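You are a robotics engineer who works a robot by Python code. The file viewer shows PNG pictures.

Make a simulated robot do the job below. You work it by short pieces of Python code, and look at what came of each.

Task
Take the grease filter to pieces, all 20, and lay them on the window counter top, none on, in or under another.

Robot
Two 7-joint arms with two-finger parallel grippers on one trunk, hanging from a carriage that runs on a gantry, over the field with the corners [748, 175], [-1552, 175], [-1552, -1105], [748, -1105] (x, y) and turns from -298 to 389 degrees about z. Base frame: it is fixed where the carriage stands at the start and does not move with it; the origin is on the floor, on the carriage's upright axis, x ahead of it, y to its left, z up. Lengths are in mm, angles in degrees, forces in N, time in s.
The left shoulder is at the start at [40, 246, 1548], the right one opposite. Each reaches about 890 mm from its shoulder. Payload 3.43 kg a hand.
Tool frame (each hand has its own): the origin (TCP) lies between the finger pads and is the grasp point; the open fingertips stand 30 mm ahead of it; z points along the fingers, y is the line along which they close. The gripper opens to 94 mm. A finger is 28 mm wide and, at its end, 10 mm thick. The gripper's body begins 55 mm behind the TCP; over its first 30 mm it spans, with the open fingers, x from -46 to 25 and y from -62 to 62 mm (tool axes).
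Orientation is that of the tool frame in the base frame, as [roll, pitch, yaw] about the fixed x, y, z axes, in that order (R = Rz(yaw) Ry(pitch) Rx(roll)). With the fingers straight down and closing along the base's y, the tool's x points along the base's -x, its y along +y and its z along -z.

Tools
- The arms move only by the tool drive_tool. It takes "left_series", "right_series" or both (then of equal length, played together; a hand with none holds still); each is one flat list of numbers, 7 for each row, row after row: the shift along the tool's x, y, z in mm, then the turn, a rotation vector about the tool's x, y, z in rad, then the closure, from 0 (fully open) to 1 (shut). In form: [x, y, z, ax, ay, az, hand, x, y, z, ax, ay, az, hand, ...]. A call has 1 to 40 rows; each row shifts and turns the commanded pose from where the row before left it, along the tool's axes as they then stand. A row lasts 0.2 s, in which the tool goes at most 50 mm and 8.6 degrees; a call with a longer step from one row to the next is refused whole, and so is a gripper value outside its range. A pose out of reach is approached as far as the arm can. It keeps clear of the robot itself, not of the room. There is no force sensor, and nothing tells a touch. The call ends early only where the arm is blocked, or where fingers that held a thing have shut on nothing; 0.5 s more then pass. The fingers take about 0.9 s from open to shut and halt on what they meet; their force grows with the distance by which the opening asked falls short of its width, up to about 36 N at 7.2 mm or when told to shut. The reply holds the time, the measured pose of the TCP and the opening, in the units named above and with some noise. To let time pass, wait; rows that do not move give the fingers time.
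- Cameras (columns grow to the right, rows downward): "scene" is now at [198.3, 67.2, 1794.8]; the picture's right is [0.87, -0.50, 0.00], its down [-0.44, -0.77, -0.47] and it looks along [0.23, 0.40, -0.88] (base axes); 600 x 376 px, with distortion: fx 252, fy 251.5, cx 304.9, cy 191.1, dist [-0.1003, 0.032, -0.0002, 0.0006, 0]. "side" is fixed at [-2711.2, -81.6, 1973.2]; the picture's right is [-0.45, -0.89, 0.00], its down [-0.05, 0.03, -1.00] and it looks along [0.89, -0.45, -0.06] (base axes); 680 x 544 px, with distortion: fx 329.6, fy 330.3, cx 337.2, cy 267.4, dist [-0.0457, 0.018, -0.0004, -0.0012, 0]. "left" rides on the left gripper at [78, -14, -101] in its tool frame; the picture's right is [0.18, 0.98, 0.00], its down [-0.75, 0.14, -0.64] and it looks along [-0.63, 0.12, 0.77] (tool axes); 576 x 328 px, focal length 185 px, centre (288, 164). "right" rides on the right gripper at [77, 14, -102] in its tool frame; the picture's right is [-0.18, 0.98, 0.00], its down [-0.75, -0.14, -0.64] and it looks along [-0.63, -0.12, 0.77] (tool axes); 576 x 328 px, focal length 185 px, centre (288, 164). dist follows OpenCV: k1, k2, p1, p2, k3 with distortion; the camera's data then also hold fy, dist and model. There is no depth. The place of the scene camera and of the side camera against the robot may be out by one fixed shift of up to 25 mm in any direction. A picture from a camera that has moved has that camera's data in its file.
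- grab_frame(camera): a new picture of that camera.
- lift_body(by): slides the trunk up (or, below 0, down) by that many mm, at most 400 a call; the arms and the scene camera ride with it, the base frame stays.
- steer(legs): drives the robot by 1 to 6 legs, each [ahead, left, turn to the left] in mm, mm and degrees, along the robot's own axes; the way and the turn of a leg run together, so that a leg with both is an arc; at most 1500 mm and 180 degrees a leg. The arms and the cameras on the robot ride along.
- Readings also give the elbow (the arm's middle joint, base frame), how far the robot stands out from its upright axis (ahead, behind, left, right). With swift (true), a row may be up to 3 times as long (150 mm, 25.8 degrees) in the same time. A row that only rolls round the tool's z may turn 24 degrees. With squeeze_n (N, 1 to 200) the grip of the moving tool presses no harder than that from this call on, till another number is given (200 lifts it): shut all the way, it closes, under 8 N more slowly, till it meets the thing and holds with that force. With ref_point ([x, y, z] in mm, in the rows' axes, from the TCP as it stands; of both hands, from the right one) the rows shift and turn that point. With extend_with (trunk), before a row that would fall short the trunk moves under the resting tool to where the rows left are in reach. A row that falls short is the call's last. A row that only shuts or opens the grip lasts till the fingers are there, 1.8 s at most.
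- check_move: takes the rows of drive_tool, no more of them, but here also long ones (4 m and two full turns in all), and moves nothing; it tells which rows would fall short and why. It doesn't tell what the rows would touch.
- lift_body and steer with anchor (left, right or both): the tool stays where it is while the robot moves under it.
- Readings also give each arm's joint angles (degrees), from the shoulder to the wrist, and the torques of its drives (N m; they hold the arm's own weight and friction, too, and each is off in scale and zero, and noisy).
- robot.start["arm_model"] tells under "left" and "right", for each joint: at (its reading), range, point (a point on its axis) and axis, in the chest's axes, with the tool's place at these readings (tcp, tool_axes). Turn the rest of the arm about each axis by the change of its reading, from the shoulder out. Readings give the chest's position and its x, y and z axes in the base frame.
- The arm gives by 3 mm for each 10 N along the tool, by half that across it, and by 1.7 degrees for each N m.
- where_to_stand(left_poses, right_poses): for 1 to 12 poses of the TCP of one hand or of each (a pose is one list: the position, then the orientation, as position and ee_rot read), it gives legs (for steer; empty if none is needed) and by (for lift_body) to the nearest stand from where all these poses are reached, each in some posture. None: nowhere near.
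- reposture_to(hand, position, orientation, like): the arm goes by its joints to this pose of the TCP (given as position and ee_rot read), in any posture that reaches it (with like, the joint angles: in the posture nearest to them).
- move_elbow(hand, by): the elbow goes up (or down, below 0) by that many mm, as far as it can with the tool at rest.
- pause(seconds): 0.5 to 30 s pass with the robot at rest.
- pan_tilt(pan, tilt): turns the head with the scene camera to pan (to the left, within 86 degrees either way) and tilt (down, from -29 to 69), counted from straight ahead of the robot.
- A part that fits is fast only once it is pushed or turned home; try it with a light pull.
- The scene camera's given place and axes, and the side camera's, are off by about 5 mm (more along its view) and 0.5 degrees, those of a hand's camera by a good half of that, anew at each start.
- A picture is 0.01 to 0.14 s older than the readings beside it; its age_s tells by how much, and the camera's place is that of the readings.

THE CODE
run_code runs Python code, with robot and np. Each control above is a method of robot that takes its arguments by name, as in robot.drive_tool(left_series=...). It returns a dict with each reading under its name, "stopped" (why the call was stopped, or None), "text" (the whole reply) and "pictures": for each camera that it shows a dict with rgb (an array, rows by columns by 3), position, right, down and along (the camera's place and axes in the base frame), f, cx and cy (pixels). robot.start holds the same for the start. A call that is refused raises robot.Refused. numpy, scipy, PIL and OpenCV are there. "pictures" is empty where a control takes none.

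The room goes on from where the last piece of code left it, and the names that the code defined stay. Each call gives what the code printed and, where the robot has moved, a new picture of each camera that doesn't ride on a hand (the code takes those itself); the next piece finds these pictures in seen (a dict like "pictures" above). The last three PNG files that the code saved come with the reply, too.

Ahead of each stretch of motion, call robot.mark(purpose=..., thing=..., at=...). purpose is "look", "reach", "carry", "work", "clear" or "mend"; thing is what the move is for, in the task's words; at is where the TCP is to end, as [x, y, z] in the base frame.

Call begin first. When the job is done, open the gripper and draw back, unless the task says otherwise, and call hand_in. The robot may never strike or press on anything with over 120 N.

Request:
begin()

```text
The code runs in /workdir/runs/start0.
t: 0.0
left_position: [132.1, 524.9, 1152.6]
left_ee_rot: [180.0, 0.1, -180.0]
left_finger_gap: 93.8
left_joint angles: [100.6, 24.8, 122.0, 127.1, 54.4, -12.7, 125.0]
left_joint torques: [10.69, -1.18, -6.08, 1.56, 0.07, -0.33, -0.14]
left_elbow: [338.5, 412.7, 1584.8]
right_position: [534.8, 3.6, 1174.3]
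right_ee_rot: [-180.0, 0.1, -180.0]
right_finger_gap: 94.2
right_joint angles: [29.4, -12.2, -27.4, 77.6, 11.0, -109.3, 19.2]
right_joint torques: [17.76, -9.53, 0.29, 9.71, -0.19, 0.23, 0.23]
right_elbow: [228.2, -161.1, 1278.0]
trunk travel left (down, up): [-781.0, 0.0]
robot x, y, heading: [1.6, 0.1, 0.0]
stands out: [584.0, 94.0, 601.0, 314.0]
chest position: [0.0, 0.7, 1547.7]
chest axes: [[1.0, 0.0, 0.0], [0.0, 1.0, 0.0], [0.0, 0.0, 1.0]]
head pan, tilt: [60.3, 62.2]
at 0 s; pictures: scene, side
```

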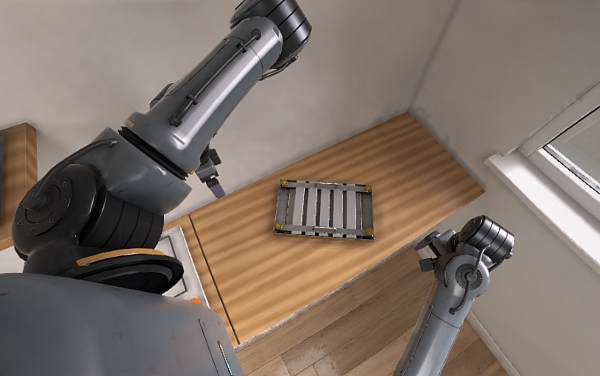

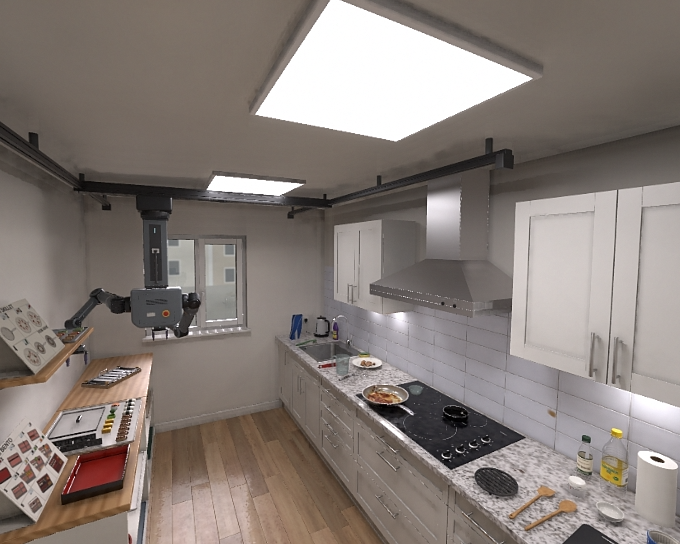

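```python
import cv2, json
from PIL import Image
print(robot.start.keys())
print(robot.start['text'])
print(robot.start['arm_model'])
P={}
for c in ['scene','side','left','right']:
    r=robot.grab_frame(camera=c)
    P[c]=r['pictures'][c]
    print(c,{k:v for k,v in P[c].items() if k!='rgb'})
def save(p,name,box=None,s=2):
    im=p['rgb'] if isinstance(p,dict) else p
    if box: im=im[box[1]:box[3],box[0]:box[2]]
    im=cv2.resize(im,None,fx=s,fy=s,interpolation=cv2.INTER_CUBIC)
    Image.fromarray(im).save(name)
save(P['scene'],'a.png',(255,160,395,255),8)
save(P['left'],'b.png'); save(P['right'],'c.png')
```

```text
dict_keys(['stopped', 'text', 't', 'left_position', 'left_ee_rot', 'left_finger_gap', 'left_joint angles', 'left_joint torques', 'left_elbow', 'right_position', 'right_ee_rot', 'right_finger_gap', 'right_joint angles', 'right_joint torques', 'right_elbow', 'trunk travel left (down, up)', 'robot x, y, heading', 'stands out', 'chest position', 'chest axes', 'head pan, tilt', 'pictures', 'arm_model'])
t: 0.0
left_position: [132.1, 524.9, 1152.6]
left_ee_rot: [180.0, 0.1, -180.0]
left_finger_gap: 93.8
left_joint angles: [100.6, 24.8, 122.0, 127.1, 54.4, -12.7, 125.0]
left_joint torques: [10.69, -1.18, -6.08, 1.56, 0.07, -0.33, -0.14]
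left_elbow: [338.5, 412.7, 1584.8]
right_position: [534.8, 3.6, 1174.3]
right_ee_rot: [-180.0, 0.1, -180.0]
right_finger_gap: 94.2
right_joint angles: [29.4, -12.2, -27.4, 77.6, 11.0, -109.3, 19.2]
right_joint torques: [17.76, -9.53, 0.29, 9.71, -0.19, 0.23, 0.23]
right_elbow: [228.2, -161.1, 1278.0]
trunk travel left (down, up): [-781.0, 0.0]
robot x, y, heading: [1.6, 0.1, 0.0]
stands out: [584.0, 94.0, 601.0, 314.0]
chest position: [0.0, 0.7, 1547.7]
chest axes: [[1.0, 0.0, 0.0], [0.0, 1.0, 0.0], [0.0, 0.0, 1.0]]
head pan, tilt: [60.3, 62.2]
{'left': {'at': [100.59, 24.77, 122.05, 127.14, 54.36, -12.74, 125.01], 'range': [[-66.0, 170.0], [-23.0, 147.0], [-147.0, 147.0], [2.0, 144.0], [-84.0, 84.0], [-115.0, 115.0], [-172.0, 172.0]], 'point': [[40.0, 173.2, 0.0], [40.0, 246.2, 0.0], [130.7, 288.8, 17.0], [334.5, 412.2, 38.2], [142.7, 539.2, -129.6], [132.8, 525.0, -205.9], [132.8, 525.0, -260.9]], 'axis': [[0.0, -1.0, 0.0], [-0.1838, 0.0, 0.983], [-0.8925, -0.419, -0.1669], [-0.3744, 0.4818, 0.7923], [-0.5596, -0.7987, 0.2213], [-0.819, 0.5738, -0.0004], [0.0001, 0.0008, 1.0]], 'slides': [False, False, False, False, False, False, False], 'tcp': [132.8, 524.9, -395.9], 'tool_axes': [[-1.0, 0.0001, 0.0001], [0.0001, 1.0, -0.0008], [-0.0001, -0.0008, -1.0]]}, 'right': {'at': [29.41, -12.17, -27.4, 77.58, 10.97, -109.34, 19.22], 'range': [[-66.0, 170.0], [-23.0, 147.0], [-147.0, 147.0], [2.0, 144.0], [-84.0, 84.0], [-115.0, 115.0], [-172.0, 172.0]], 'point': [[40.0, -173.2, 0.0], [40.0, -246.2, 0.0], [88.8, -224.8, -86.5], [225.3, -160.7, -272.2], [465.0, -20.1, -209.7], [534.6, 4.2, -183.8], [534.6, 4.2, -238.8]], 'axis': [[0.0, -1.0, 0.0], [-0.8711, 0.0, -0.4911], [0.4801, 0.2108, -0.8515], [0.4928, -0.8679, 0.063], [0.3127, 0.1091, -0.9436], [0.3292, -0.9442, 0.0], [0.0001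, 0.0, -1.0]], 'slides': [False, False, False, False, False, False, False], 'tcp': [534.6, 4.2, -373.8], 'tool_axes': [[-1.0, -0.0001, -0.0001], [-0.0001, 1.0, 0.0], [0.0001, 0.0, -1.0]]}}
scene {'position': array([ 198.3,   67.2, 1794.8]), 'right': array([ 0.8685, -0.4956,  0.    ]), 'down': array([-0.4386, -0.7686, -0.4658]), 'along': array([ 0.2309,  0.4046, -0.8849]), 'f': 252.0, 'cx': 304.9, 'cy': 191.1, 'fy': 251.5, 'dist': array([-0.1003,  0.032 , -0.0002,  0.0006,  0.    ]), 'model': 'radial', 'age_s': 0.054}
side {'position': array([-2711.2,   -81.6,  1973.2]), 'right': array([-0.452, -0.892,  0.   ]), 'down': array([-0.0505,  0.0256, -0.9984]), 'along': array([ 0.8906, -0.4512, -0.0566]), 'f': 329.6, 'cx': 337.2, 'cy': 267.4, 'fy': 330.3, 'dist': array([-0.0457,  0.018 , -0.0004, -0.0012,  0.    ]), 'model': 'radial', 'age_s': 0.04}
left {'position': array([  55.4,  510.1, 1253.6]), 'right': array([-0.1834,  0.983 , -0.0012]), 'down': array([0.7529, 0.1412, 0.6429]), 'along': array([ 0.6322,  0.117 , -0.7659]), 'f': 184.7, 'cx': 288.0, 'cy': 164.0, 'age_s': 0.05}
right {'position': array([ 457.6,   18.8, 1276.2]), 'right': array([ 1.842e-01,  9.829e-01, -4.000e-04]), 'down': array([ 0.7538, -0.141 ,  0.6418]), 'along': array([ 0.6308, -0.1186, -0.7669]), 'f': 184.7, 'cx': 288.0, 'cy': 164.0, 'age_s': 0.047}
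at 0 s; pictures: a.png, b.png, c.png
```

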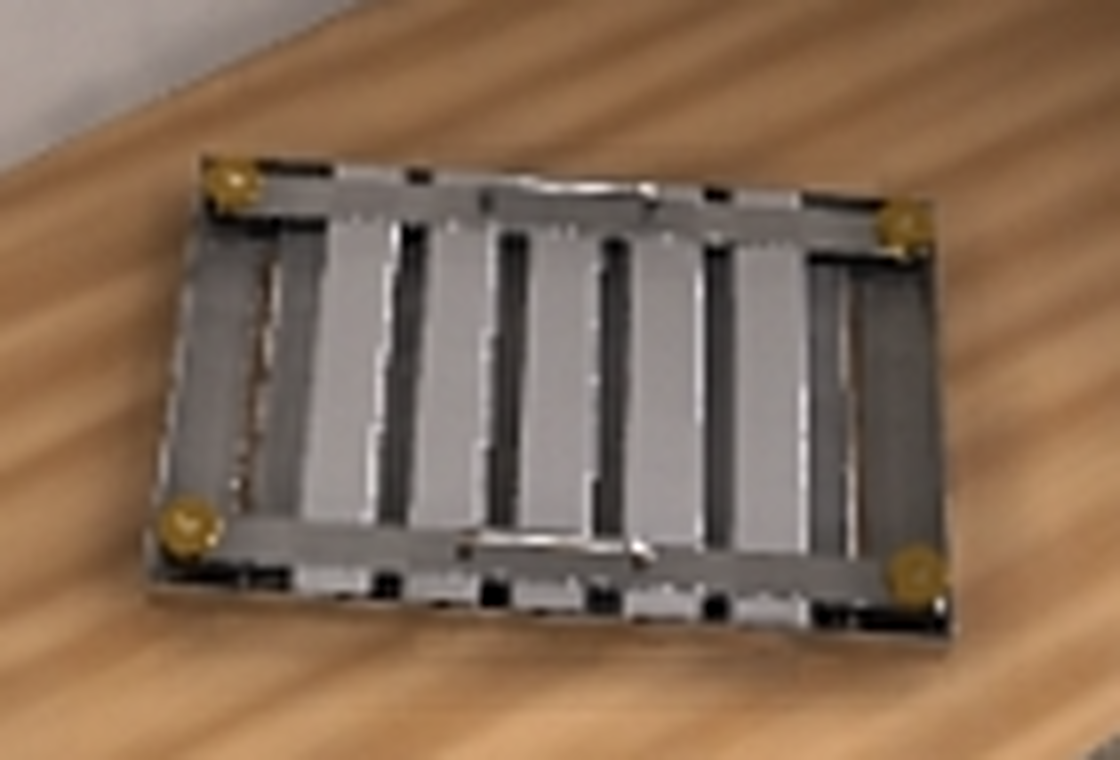

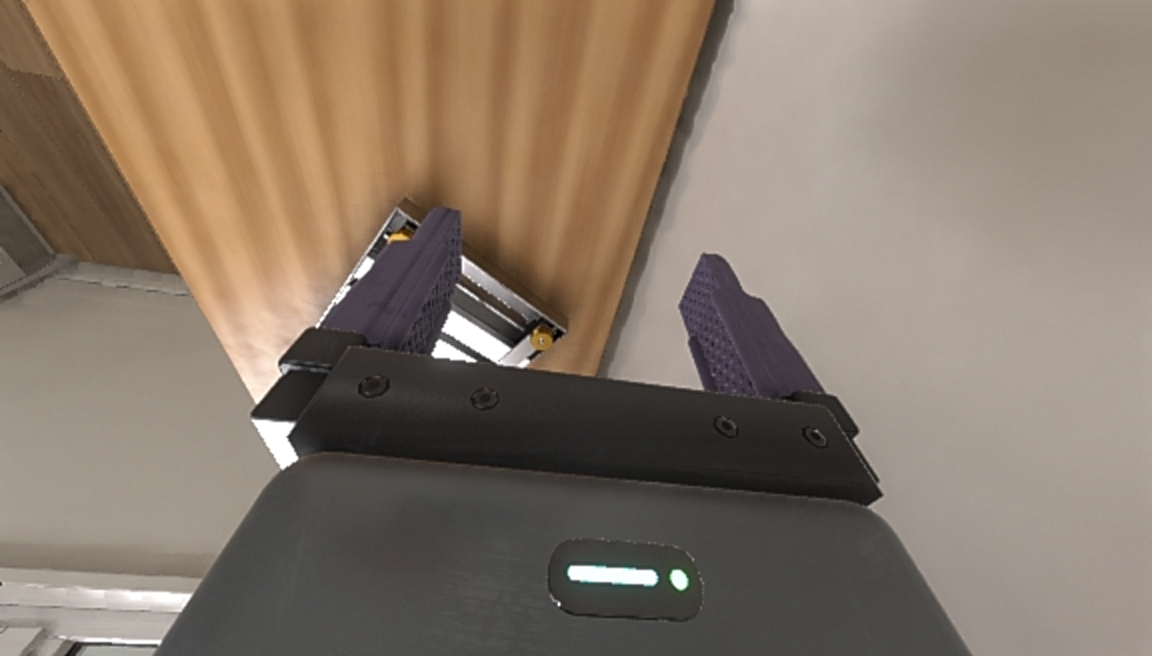

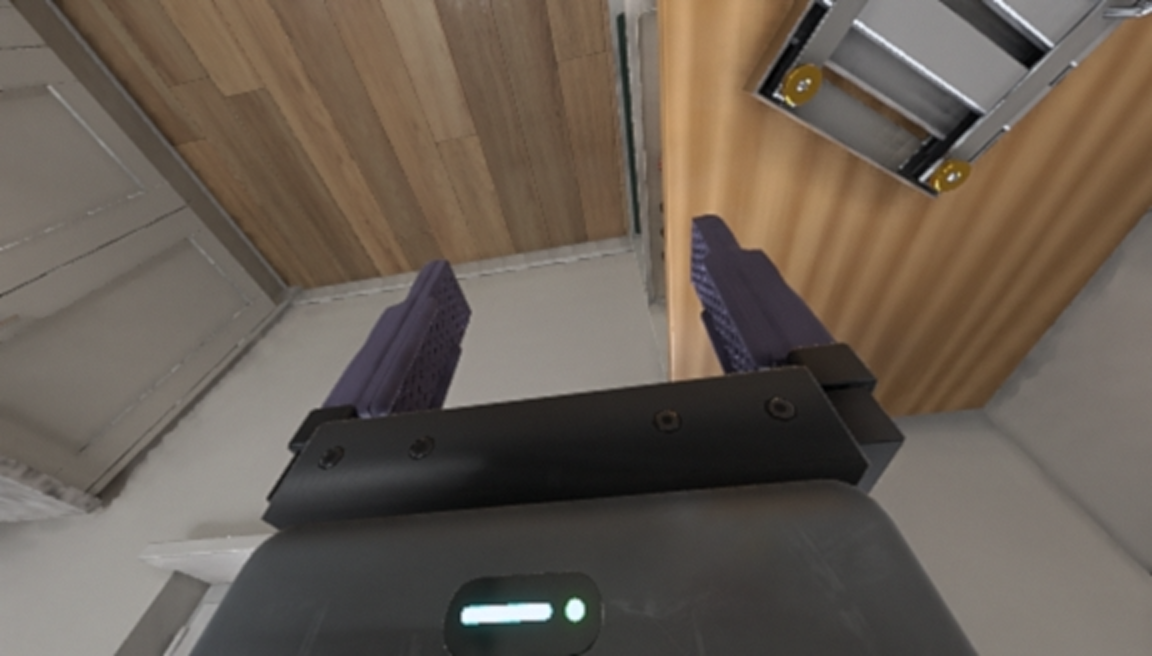

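```python
from scipy.spatial.transform import Rotation as Rot
def Kd(p):
    K=np.array([[p['f'],0,p['cx']],[0,p.get('fy',p['f']),p['cy']],[0,0,1.]])
    d=np.array(p.get('dist',np.zeros(5)),float)
    return K,d
def Rc(p): return np.array([p['right'],p['down'],p['along']],float)
def ray(p,uv):
    K,d=Kd(p)
    x=cv2.undistortPointsIter(np.array([[uv]],float),K,d,None,None,(3,100,1e-9))[0,0]
    v=Rc(p).T@np.array([x[0],x[1],1.]); return np.array(p['position'],float),v/np.linalg.norm(v)
def proj(p,X):
    X=np.atleast_2d(np.array(X,float)); K,d=Kd(p)
    Y=(X-p['position'])@Rc(p).T
    return cv2.projectPoints(Y,np.zeros(3),np.zeros(3),K,d)[0][:,0]
def onz(p,uv,z):
    o,v=ray(p,uv); return o+v*(z-o[2])/v[2]
def tri(obs):
    A=np.zeros((3,3));b=np.zeros(3);rs=[]
    for p,uv in obs:
        o,v=ray(p,uv);M=np.eye(3)-np.outer(v,v);A+=M;b+=M@o;rs.append((o,M))
    X=np.linalg.solve(A,b); return X,[round(float(np.linalg.norm(M@(X-o))),1) for o,M in rs]
np.set_printoptions(precision=1,suppress=True,linewidth=160)
def cs(u,v,box=(0,0),s=2): return ((u+.5)/s-.5+box[0],(v+.5)/s-.5+box[1])
b=(255,160)
S=P['scene']
print('NE',tri([(S,cs(905,228,b,8)),(P['right'],cs(951,177))]))
print('SE',tri([(S,cs(917,575,b,8)),(P['right'],cs(802,85))]))
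print('NW',tri([(S,cs(234,182,b,8)),(P['left'],cs(541,340))]))
def avg(c,n=8):
    ps=[robot.grab_frame(camera=c)['pictures'][c] for i in range(n)]
    p=dict(ps[-1]); p['rgb']=np.mean([q['rgb'].astype(float) for q in ps],0).round().astype(np.uint8)
    for k in ['position','right','down','along']: p[k]=np.mean([q[k] for q in ps],0)
    return p
save(P['right'],'a.png',(360,0,576,120),6)
save(P['left'],'b.png',(150,90,300,200),7)
save(P['side'],'c.png',(20,300,200,460),6)
```

```text
NE (array([648.8, 358.8, 905.5]), [7.5, 7.5])
SE (array([542.4, 202.7, 908.9]), [10.1, 10.1])
NW (array([365.3, 530.6, 922.8]), [11.8, 11.8])
at 0 s; pictures: a.png, b.png, c.png
```

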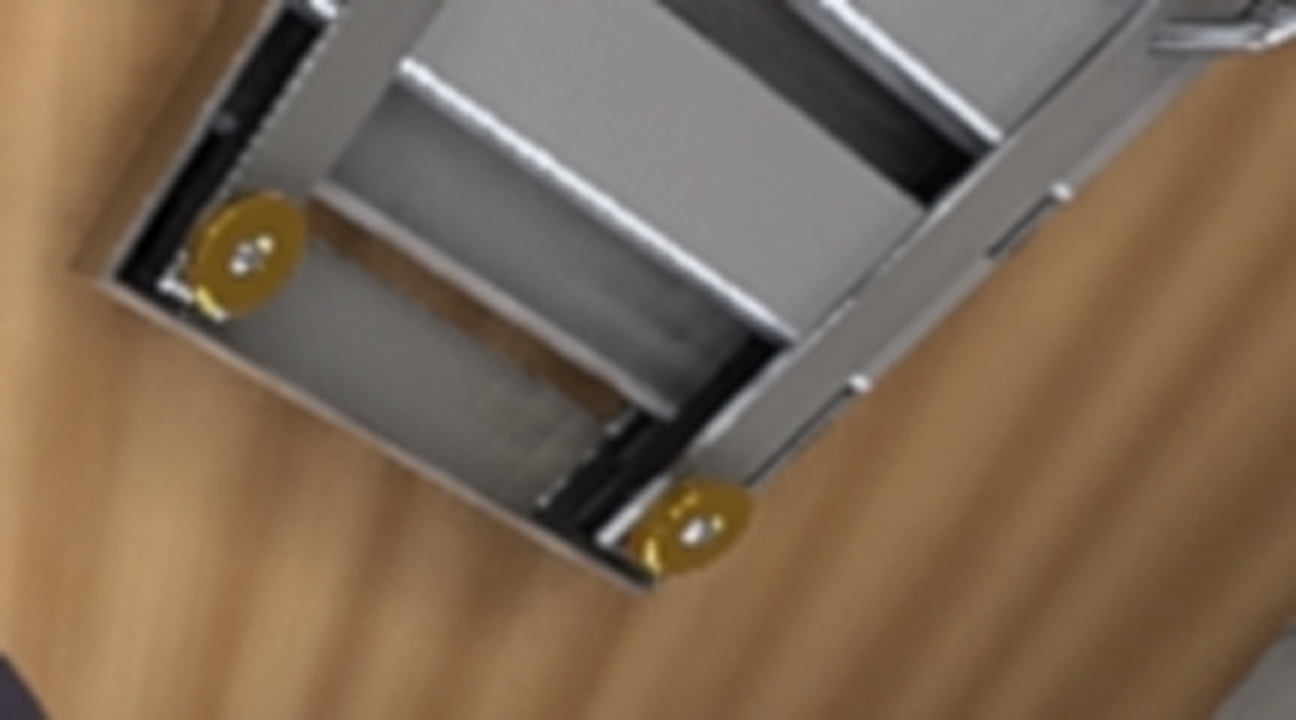

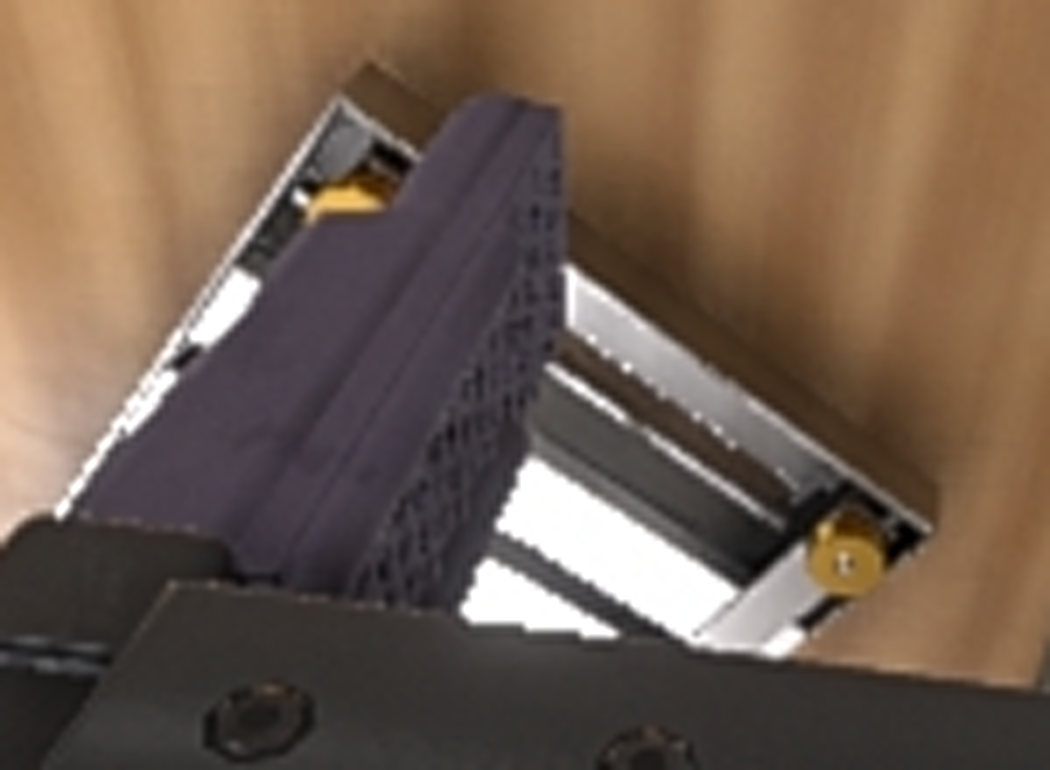

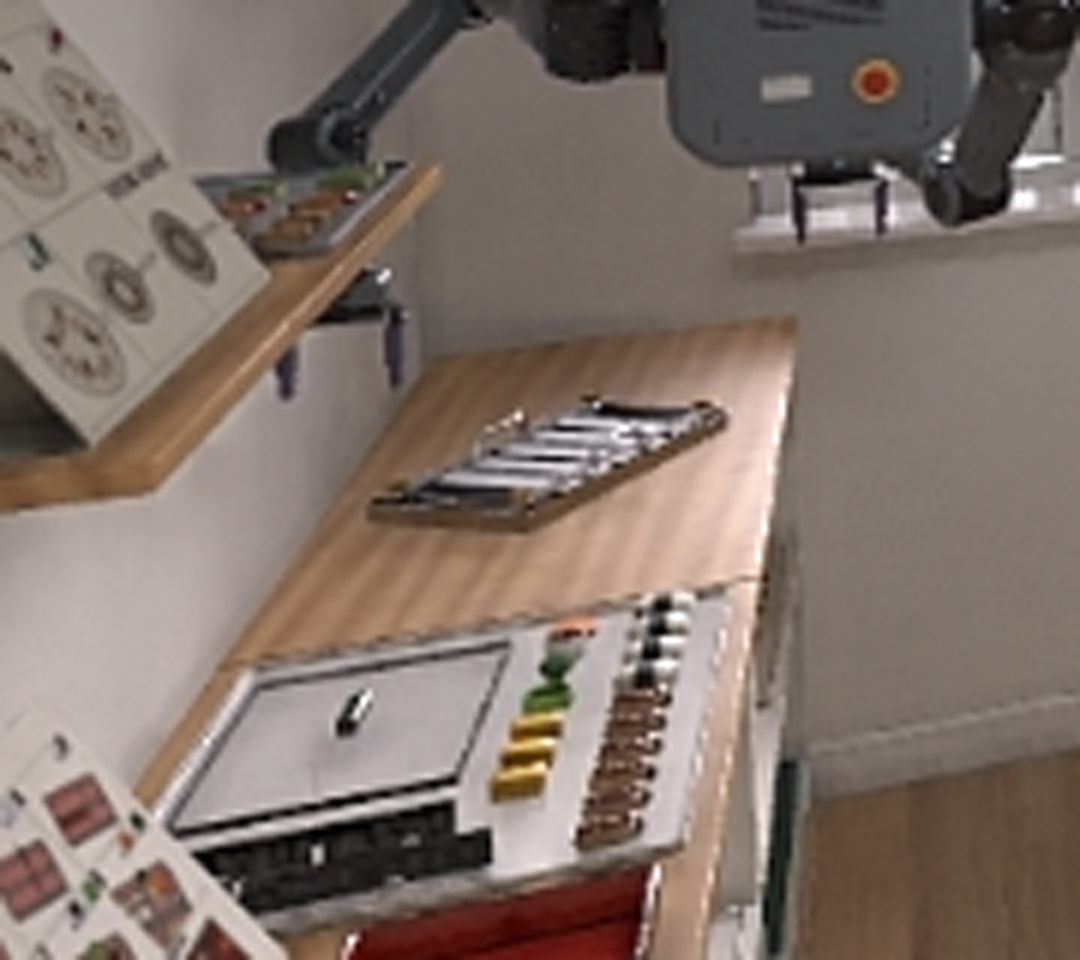

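```python
for c in P: P[c]=avg(c,6)
S=P['scene']
save(S,'a.png',(150,90,520,376),4)
for uv in [(408,112),(486,191),(188,215),(240,345)]:
    print(uv,onz(S,uv,875))
print('finger',proj(S,[[132.1,524.9-52,1122.6],[132.1,524.9+52,1122.6]]))
for z in [860,880,900]:
    print(z,'R front edge',onz(P['right'],cs(660,10),z),onz(P['right'],cs(672,370),z),'back corner',onz(P['right'],cs(984,408),z),onz(P['right'],cs(1150,212),z))
    print(z,'L front edge',onz(P['left'],cs(36,0),z),onz(P['left'],cs(250,410),z),'back',onz(P['left'],cs(716,0),z),onz(P['left'],cs(597,372),z))
print(robot.grab_frame(camera='left')['t'])
```

```text
(408, 112) [1120.5  623.8  875. ]
(486, 191) [1118.1  100.3  875. ]
(188, 215) [-23.2 626.  875. ]
(240, 345) [-21.6 103.9 875. ]
finger [[218.4 201.2]
 [207.  175.5]]
860 R front edge [464.7  89.8 860. ] [914.7  90.5 860. ] back corner [1116.6  637.5  860. ] [749.  641.8 860. ]
860 L front edge [123.5  83.8 860. ] [662.2  54.8 860. ] back [ 24.  616.8 860. ] [460.6 617.4 860. ]
880 R front edge [464.4  86.4 880. ] [892.7  87.  880. ] back corner [1084.9  607.8  880. ] [735.  611.9 880. ]
880 L front edge [120.  105.5 880. ] [631.3  77.9 880. ] back [ 25.6 611.4 880. ] [440.1 612.  880. ]
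900 R front edge [464.   82.9 900. ] [870.7  83.6 900. ] back corner [1053.2  578.   900. ] [721.  581.9 900. ]
900 L front edge [116.5 127.1 900. ] [600.5 101.1 900. ] back [ 27.2 605.9 900. ] [419.5 606.5 900. ]
Traceback (most recent call last):
  File "code3", line 11, in <module>
    print(robot.grab_frame(camera='left')['t'])
          ~~~~~~~~~~~~~~~~~~~~~~~~~~~~~~~^^^^^
KeyError: 't'
at 0 s; pictures: a.png
```

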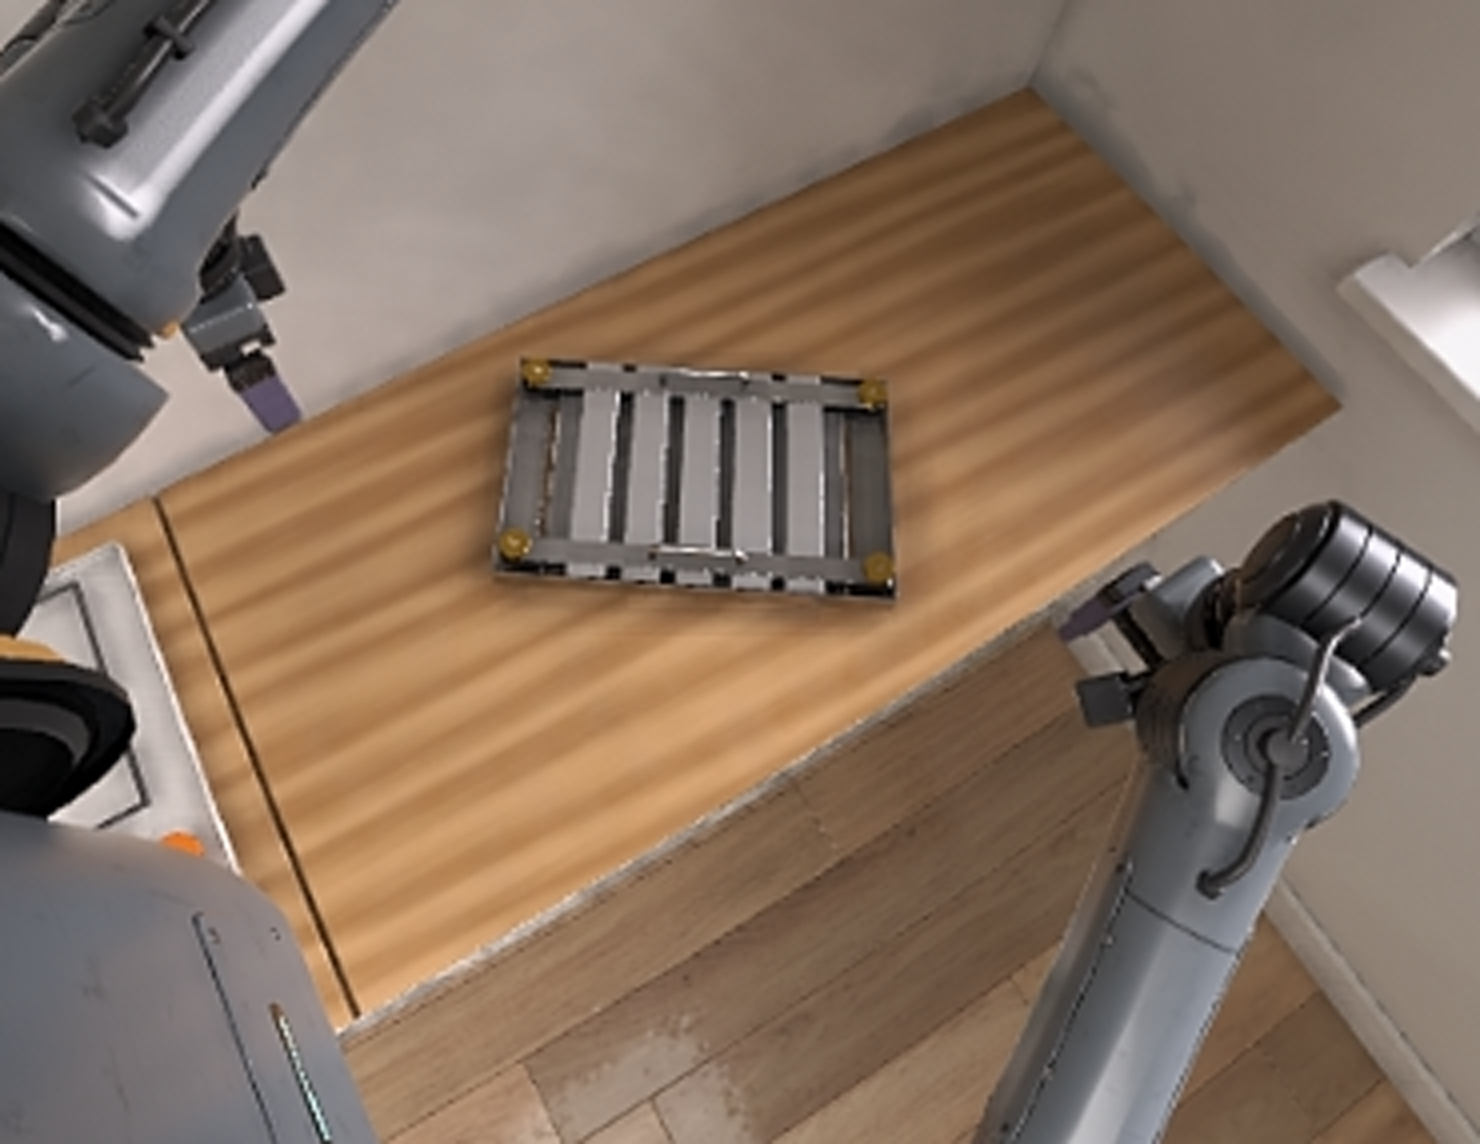

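```python
from scipy.optimize import least_squares
AM=robot.start['arm_model']
def fk(h,q,pts=False):
    m=AM[h];R=np.eye(3);t=np.zeros(3);out=[]
    for i in range(7):
        a=np.array(m['axis'][i]);a=a/np.linalg.norm(a);p=np.array(m['point'][i])
        out.append(R@p+t)
        Ri=Rot.from_rotvec(a*np.radians(q[i]-m['at'][i])).as_matrix()
        t=R@(p-Ri@p)+t;R=R@Ri
    T=R@np.array(m['tcp'])+t;Rt=R@np.array(m['tool_axes']).T
    return (T,Rt,out) if pts else (T,Rt)
def Rz(a): return Rot.from_euler('z',a,degrees=True).as_matrix()
def Rd(c):
    # fingers down, tool x (camera side) pointing to azimuth c
    return Rz(c)@np.diag([1.,-1,-1])
def ik(h,X,R,stand,q0=None,w=0.3):
    x,y,hd,z=stand;Rb=Rz(hd);Xc=Rb.T@(np.array(X,float)-[x,y,z]);Rcq=Rb.T@R
    rg=np.array(AM[h]['range']);mid=rg.mean(1);hw=(rg[:,1]-rg[:,0])/2
    if q0 is None:q0=np.array([20,25,0,70,0,-70 if h=='right' else 70,0.])
    def f(q):
        T,Rt=fk(h,q)
        return np.r_[T-Xc,300*Rot.from_matrix(Rt@Rcq.T).as_rotvec(),w*((q-mid)/hw)[:6]**3*5]
    s=least_squares(f,np.clip(q0,rg[:,0]+1,rg[:,1]-1),bounds=(rg[:,0],rg[:,1]),max_nfev=100)
    return s.x,np.linalg.norm(s.fun[:6])
for h in ['left','right']:
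    print(h,fk(h,[0,0,0,90,0,0,0]), fk(h,[0,0,0,90,0,90,0]),fk(h,[0,0,0,90,0,-90,0]))
for st in [(480,-60,90,1400),(480,-20,90,1450)]:
    print(st)
    for h,X,c in [('left',[360,520,935],-90),('left',[255,365,935],-90),('left',[40,220,900],-90),('left',[40,460,900],-90),('left',[450,360,910],-123),('right',[645,355,935],-90),('right',[542,195,935],-90),('right',[980,450,900],-90),('right',[980,220,900],-90),('right',[720,220,900],-90),('right',[450,360,910],-123)]:
        q,e=ik(h,X,Rd(c),st);print(h,X,q,round(e,1))
```

```text
left (array([ 622.6,  246.2, -370. ]), array([[-0.,  0.,  1.],
       [ 0.,  1., -0.],
       [-1.,  0., -0.]])) (array([ 432.6,  246.2, -180. ]), array([[ 1.,  0.,  0.],
       [-0.,  1., -0.],
       [-0.,  0.,  1.]])) (array([ 432.5,  246.2, -560. ]), array([[-1.,  0., -0.],
       [ 0.,  1.,  0.],
       [ 0.,  0., -1.]]))
right (array([ 622.5, -246.2, -370.1]), array([[ 0.,  0.,  1.],
       [-0.,  1., -0.],
       [-1., -0.,  0.]])) (array([ 432.5, -246.2, -180.1]), array([[ 1.,  0., -0.],
       [-0.,  1.,  0.],
       [ 0., -0.,  1.]])) (array([ 432.5, -246.2, -560.1]), array([[-1., -0.,  0.],
       [-0.,  1., -0.],
       [-0., -0., -1.]]))
(480, -60, 90, 1400)
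left [360, 520, 935] [ 31.8  -6.1  -3.5  61.7 -40.7 -95.   46.8] 0.0
left [255, 365, 935] [   1.1    6.4  -12.8  104.8   24.6 -105.9  -11. ] 0.0
left [40, 220, 900] [ 24.   80.6 -64.7 110.4 -54.  -21.3 110.4] 0.0
left [40, 460, 900] [ 22.7   9.9  27.1  67.8 -39.2 -93.1  10.5] 0.0
left [450, 360, 910] [   9.1   -1.5  -37.    91.3   24.5 -100.4  -20.2] 0.0
right [645, 355, 935] [   1.8    6.1  -21.7  105.2   23.9 -105.9   -1.5] 0.0
right [542, 195, 935] [  -8.1   16.9  -48.7  121.7   19.8 -104.4   31.5] 0.0
right [980, 450, 900] [ 24.6  15.4  31.   61.7 -42.7 -90.6   8.4] 0.0
right [980, 220, 900] [  -9.     1.8   33.7  105.5   35.8 -101.   -68.5] 0.0
right [720, 220, 900] [-23.   12.1 -15.7 121.4  38.  -97.5 -18.6] 0.0
right [450, 360, 910] [ 12.4  -6.8 -41.   84.5  20.8 -98.8  53.8] 0.0
(480, -20, 90, 1450)
left [360, 520, 935] [ 25.6  -3.2  -7.5  63.8 -46.  -89.5  54.2] 0.0
left [255, 365, 935] [ -6.    5.8 -13.6 104.2  31.1 -98.1 -16.6] 0.0
left [40, 220, 900] [  2.2  77.6 -50.9 107.2 -45.4 -25.  103. ] 0.0
left [40, 460, 900] [ 16.5  12.4  25.6  66.5 -48.2 -85.2  20. ] 0.0
left [450, 360, 910] [  2.1  -0.5 -36.4  91.   16.7 -93.1 -13.3] 0.0
right [645, 355, 935] [ -5.4   6.5 -23.1 104.5  29.  -98.   -5.1] 0.0
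right [542, 195, 935] [-11.5  20.5 -54.3 117.9  25.4 -95.1  31.5] 0.0
right [980, 450, 900] [ 17.8  16.5  29.9  61.7 -45.5 -83.3  11.8] 0.0
right [980, 220, 900] [ -3.9  -9.3  60.9 101.6 -36.3 -91.9 -25. ] 0.0
right [720, 220, 900] [-30.    3.6 -11.5 117.1  41.1 -86.  -29.2] 0.0
right [450, 360, 910] [  6.   -4.8 -39.5  84.4   3.  -92.   69.7] 0.0
at 0 s; pictures: none, as the robot has not moved
```

```python
print('shelf',[onz(S,uv,z) for uv in [(28,123),(38,180)] for z in (1300,1400)])
robot.mark(purpose='reach',thing='grease filter',at=[486,485,1174])
r=robot.steer(legs=[[346,-424,90]]);print(r['text'])
r=robot.pan_tilt(pan=0,tilt=69);print(r['text'])
last=r
S1=avg('scene');save(S1,'a.png',None,2)
R1=avg('right');L1=avg('left');save(R1,'b.png');save(L1,'c.png')
```

```text
shelf [array([-250.3,  876.1, 1300. ]), array([-159.6,  712.6, 1400. ]), array([-230.,  647., 1300.]), array([-143.4,  529.8, 1400. ])]
t: 4.3
left_position: [-32.8, 82.0, 1151.6]
left_ee_rot: [180.0, 0.0, -91.3]
left_finger_gap: 93.8
left_joint angles: [100.6, 24.8, 122.0, 127.1, 54.4, -12.8, 125.0]
left_joint torques: [10.48, -1.73, -6.03, 1.51, 0.04, -0.31, -0.12]
left_elbow: [84.0, 279.9, 1585.3]
right_position: [496.5, 473.5, 1174.9]
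right_ee_rot: [180.0, 0.0, -91.2]
right_finger_gap: 94.2
right_joint angles: [29.4, -12.2, -27.4, 77.6, 11.0, -109.3, 19.2]
right_joint torques: [17.32, -9.68, 0.4, 9.59, -0.19, 0.2, 0.23]
right_elbow: [654.3, 160.5, 1270.2]
trunk travel left (down, up): [-781.0, 0.0]
robot x, y, heading: [493.8, -66.3, 88.7]
stands out: [584.0, 94.0, 601.0, 314.0]
chest position: [490.2, -62.2, 1548.5]
chest axes: [[0.022, 0.9998, -0.0001], [-0.9998, 0.022, 0.0], [0.0, 0.0001, 1.0]]
head pan, tilt: [60.3, 62.2]
cut short: leg 1
t: 6.0
left_position: [-32.6, 82.1, 1151.6]
left_ee_rot: [180.0, 0.0, -91.3]
left_finger_gap: 93.8
left_joint angles: [100.6, 24.8, 122.0, 127.1, 54.4, -12.7, 125.0]
left_joint torques: [10.69, -1.12, -6.08, 1.63, 0.09, -0.34, -0.14]
left_elbow: [84.0, 279.9, 1585.3]
right_position: [496.6, 473.7, 1175.0]
right_ee_rot: [180.0, 0.0, -91.2]
right_finger_gap: 94.2
right_joint angles: [29.4, -12.2, -27.4, 77.6, 11.0, -109.3, 19.2]
right_joint torques: [17.82, -9.24, 0.15, 9.61, -0.16, 0.2, 0.2]
right_elbow: [654.3, 160.5, 1270.2]
trunk travel left (down, up): [-781.0, 0.0]
robot x, y, heading: [494.0, -66.2, 88.8]
stands out: [584.0, 94.0, 601.0, 314.0]
chest position: [490.4, -62.1, 1548.5]
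chest axes: [[0.0218, 0.9998, 0.0], [-0.9998, 0.0218, 0.0], [0.0, 0.0, 1.0]]
head pan, tilt: [0.0, 68.8]
at 6 s; pictures: scene, side, a.png, b.png, c.png
```

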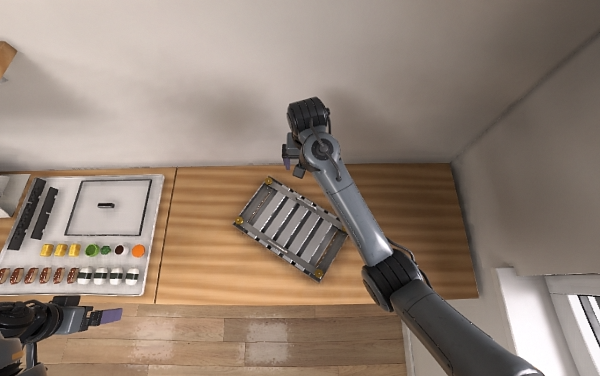

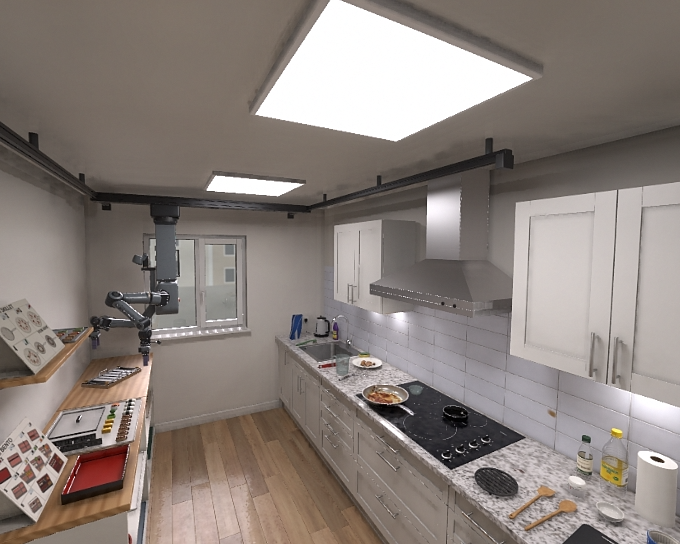

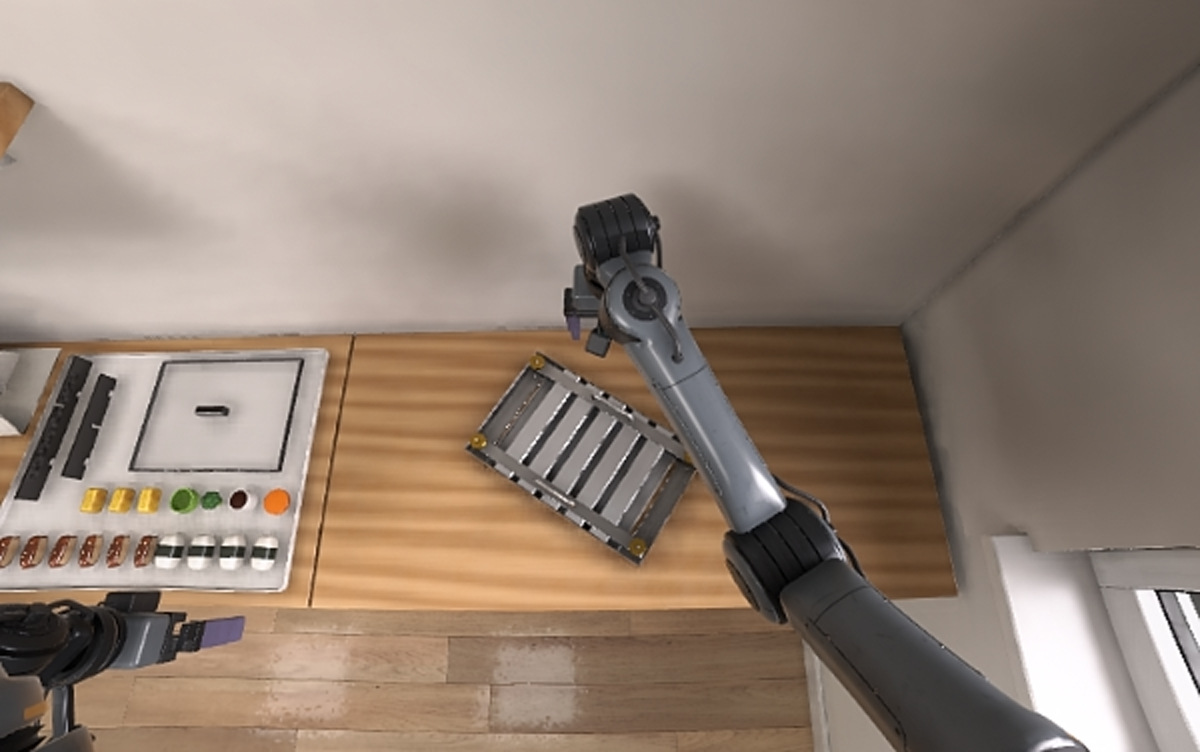

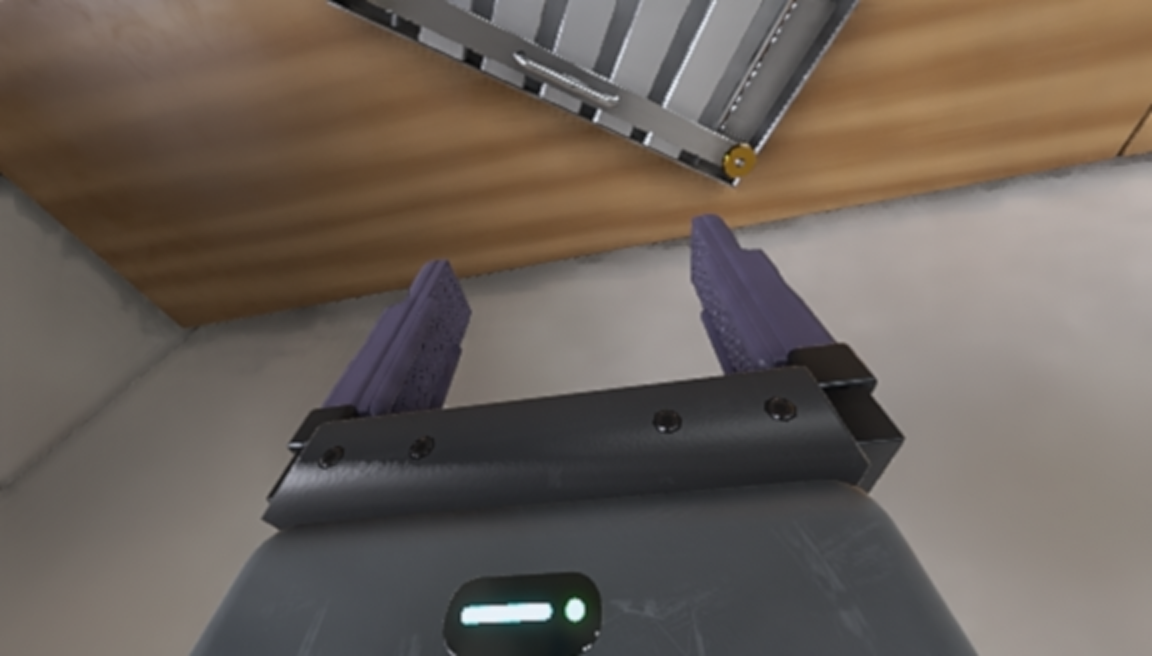

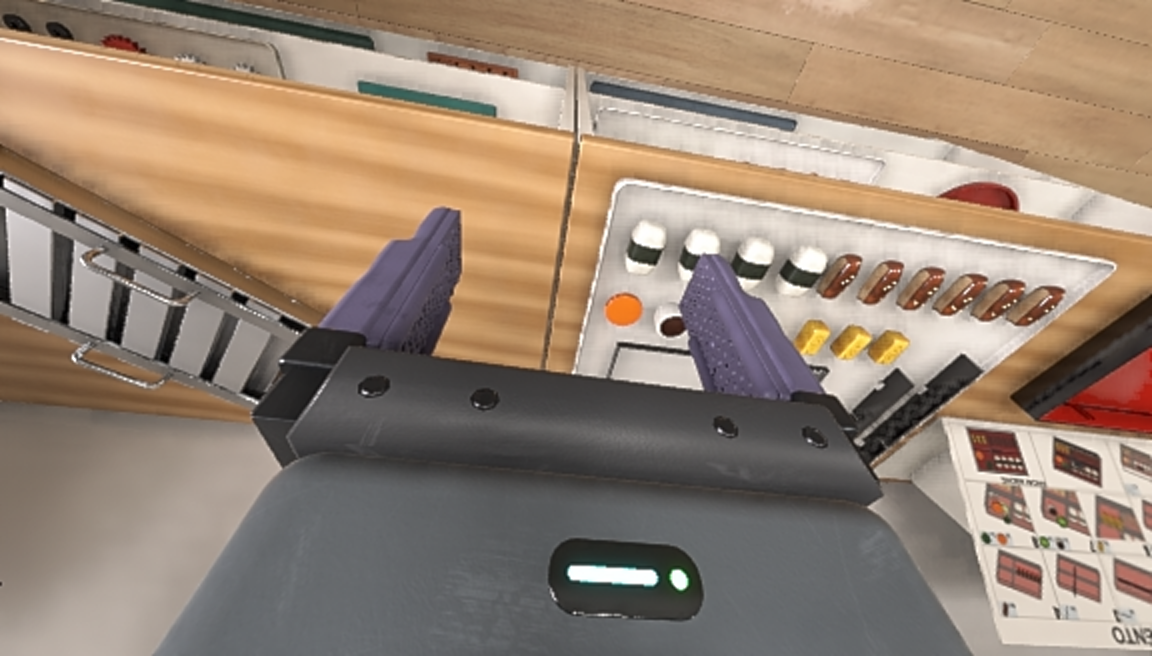

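```python
print(S1['position'],R1['position'],L1['position'])
print('NW hand',tri([(R1,cs(739,162)),(P['left'],cs(541,340))]))
print('NW scene',tri([(S,cs(234,182,b,8)),(S1,cs(537,361))]))
print('SW scene',tri([(S,cs(188,526,b,8)),(S1,cs(477,441))]))
print('SE scene',tri([(S,cs(917,575,b,8)),(S1,cs(638,547))]))
for z in [905,915,925]:
    print(z,onz(P['right'],cs(951,177),z),onz(P['right'],cs(802,85),z),onz(R1,cs(739,162),z),onz(P['left'],cs(541,340),z))
print('corner NE',tri([(P['right'],cs(984,408)),(R1,cs(189,328))]))
for z in [870,880]:
    print([onz(R1,cs(*uv),z) for uv in [(189,328),(1120,157),(600,254)]],[onz(L1,cs(*uv),z) for uv in [(574,136),(0,40),(543,368)]])
    print([onz(S1,cs(*uv),z) for uv in [(901,325),(958,596),(354,337),(311,606)]])
save(S1,'a.png',(220,165,360,295),8)
save(R1,'b.png',(220,0,440,110),6)
save(L1,'c.png',(0,60,170,220),6)
```

```text
[ 494.2  164.2 1786.6] [ 480.1  397.2 1275.9] [ -19.5    1.1 1253.2]
NW hand (array([355.8, 523.6, 921.7]), [1.6, 1.6])
NW scene (array([368.6, 536. , 939.7]), [2.9, 2.9])
SW scene (array([268.2, 386.9, 940.7]), [2.1, 2.1])
SE scene (array([540.6, 205.4, 936.2]), [1.8, 1.8])
905 [640.7 355.8 905. ] [534.4 197.9 905. ] [350.2 531.3 905. ] [370.1 522.7 905. ]
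915 [635.8 346.8 915. ] [532.4 193.1 915. ] [353.7 527.7 915. ] [361.1 522.3 915. ]
925 [630.9 337.7 925. ] [530.3 188.3 925. ] [357.2 524.1 925. ] [352.1 522.  925. ]
corner NE (array([1088.4,  612.3,  875.2]), [2.2, 2.2])
[array([1092.2,  614.2,  870. ]), array([-47. , 620.4, 870. ]), array([497.3, 619.4, 870. ])] [array([-30.5,  85. , 870. ]), array([444.6,  90.8, 870. ]), array([-34.5, 401.8, 870. ])]
[array([1118.7,  637.7,  870. ]), array([1104.3,  103.4,  870. ]), array([-28.6, 634.1, 870. ]), array([-27.7, 114.4, 870. ])]
[array([1077.1,  608.8,  880. ]), array([-34. , 614.9, 880. ]), array([496.9, 614. , 880. ])] [array([-30.2,  82.8, 880. ]), array([432.5,  88.4, 880. ]), array([-34.1, 391.4, 880. ])]
[array([1111.9,  632.5,  880. ]), array([1097.7,  104.1,  880. ]), array([-22.9, 628.9, 880. ]), array([-22., 115., 880.])]
at 6 s; pictures: a.png, b.png, c.png
```

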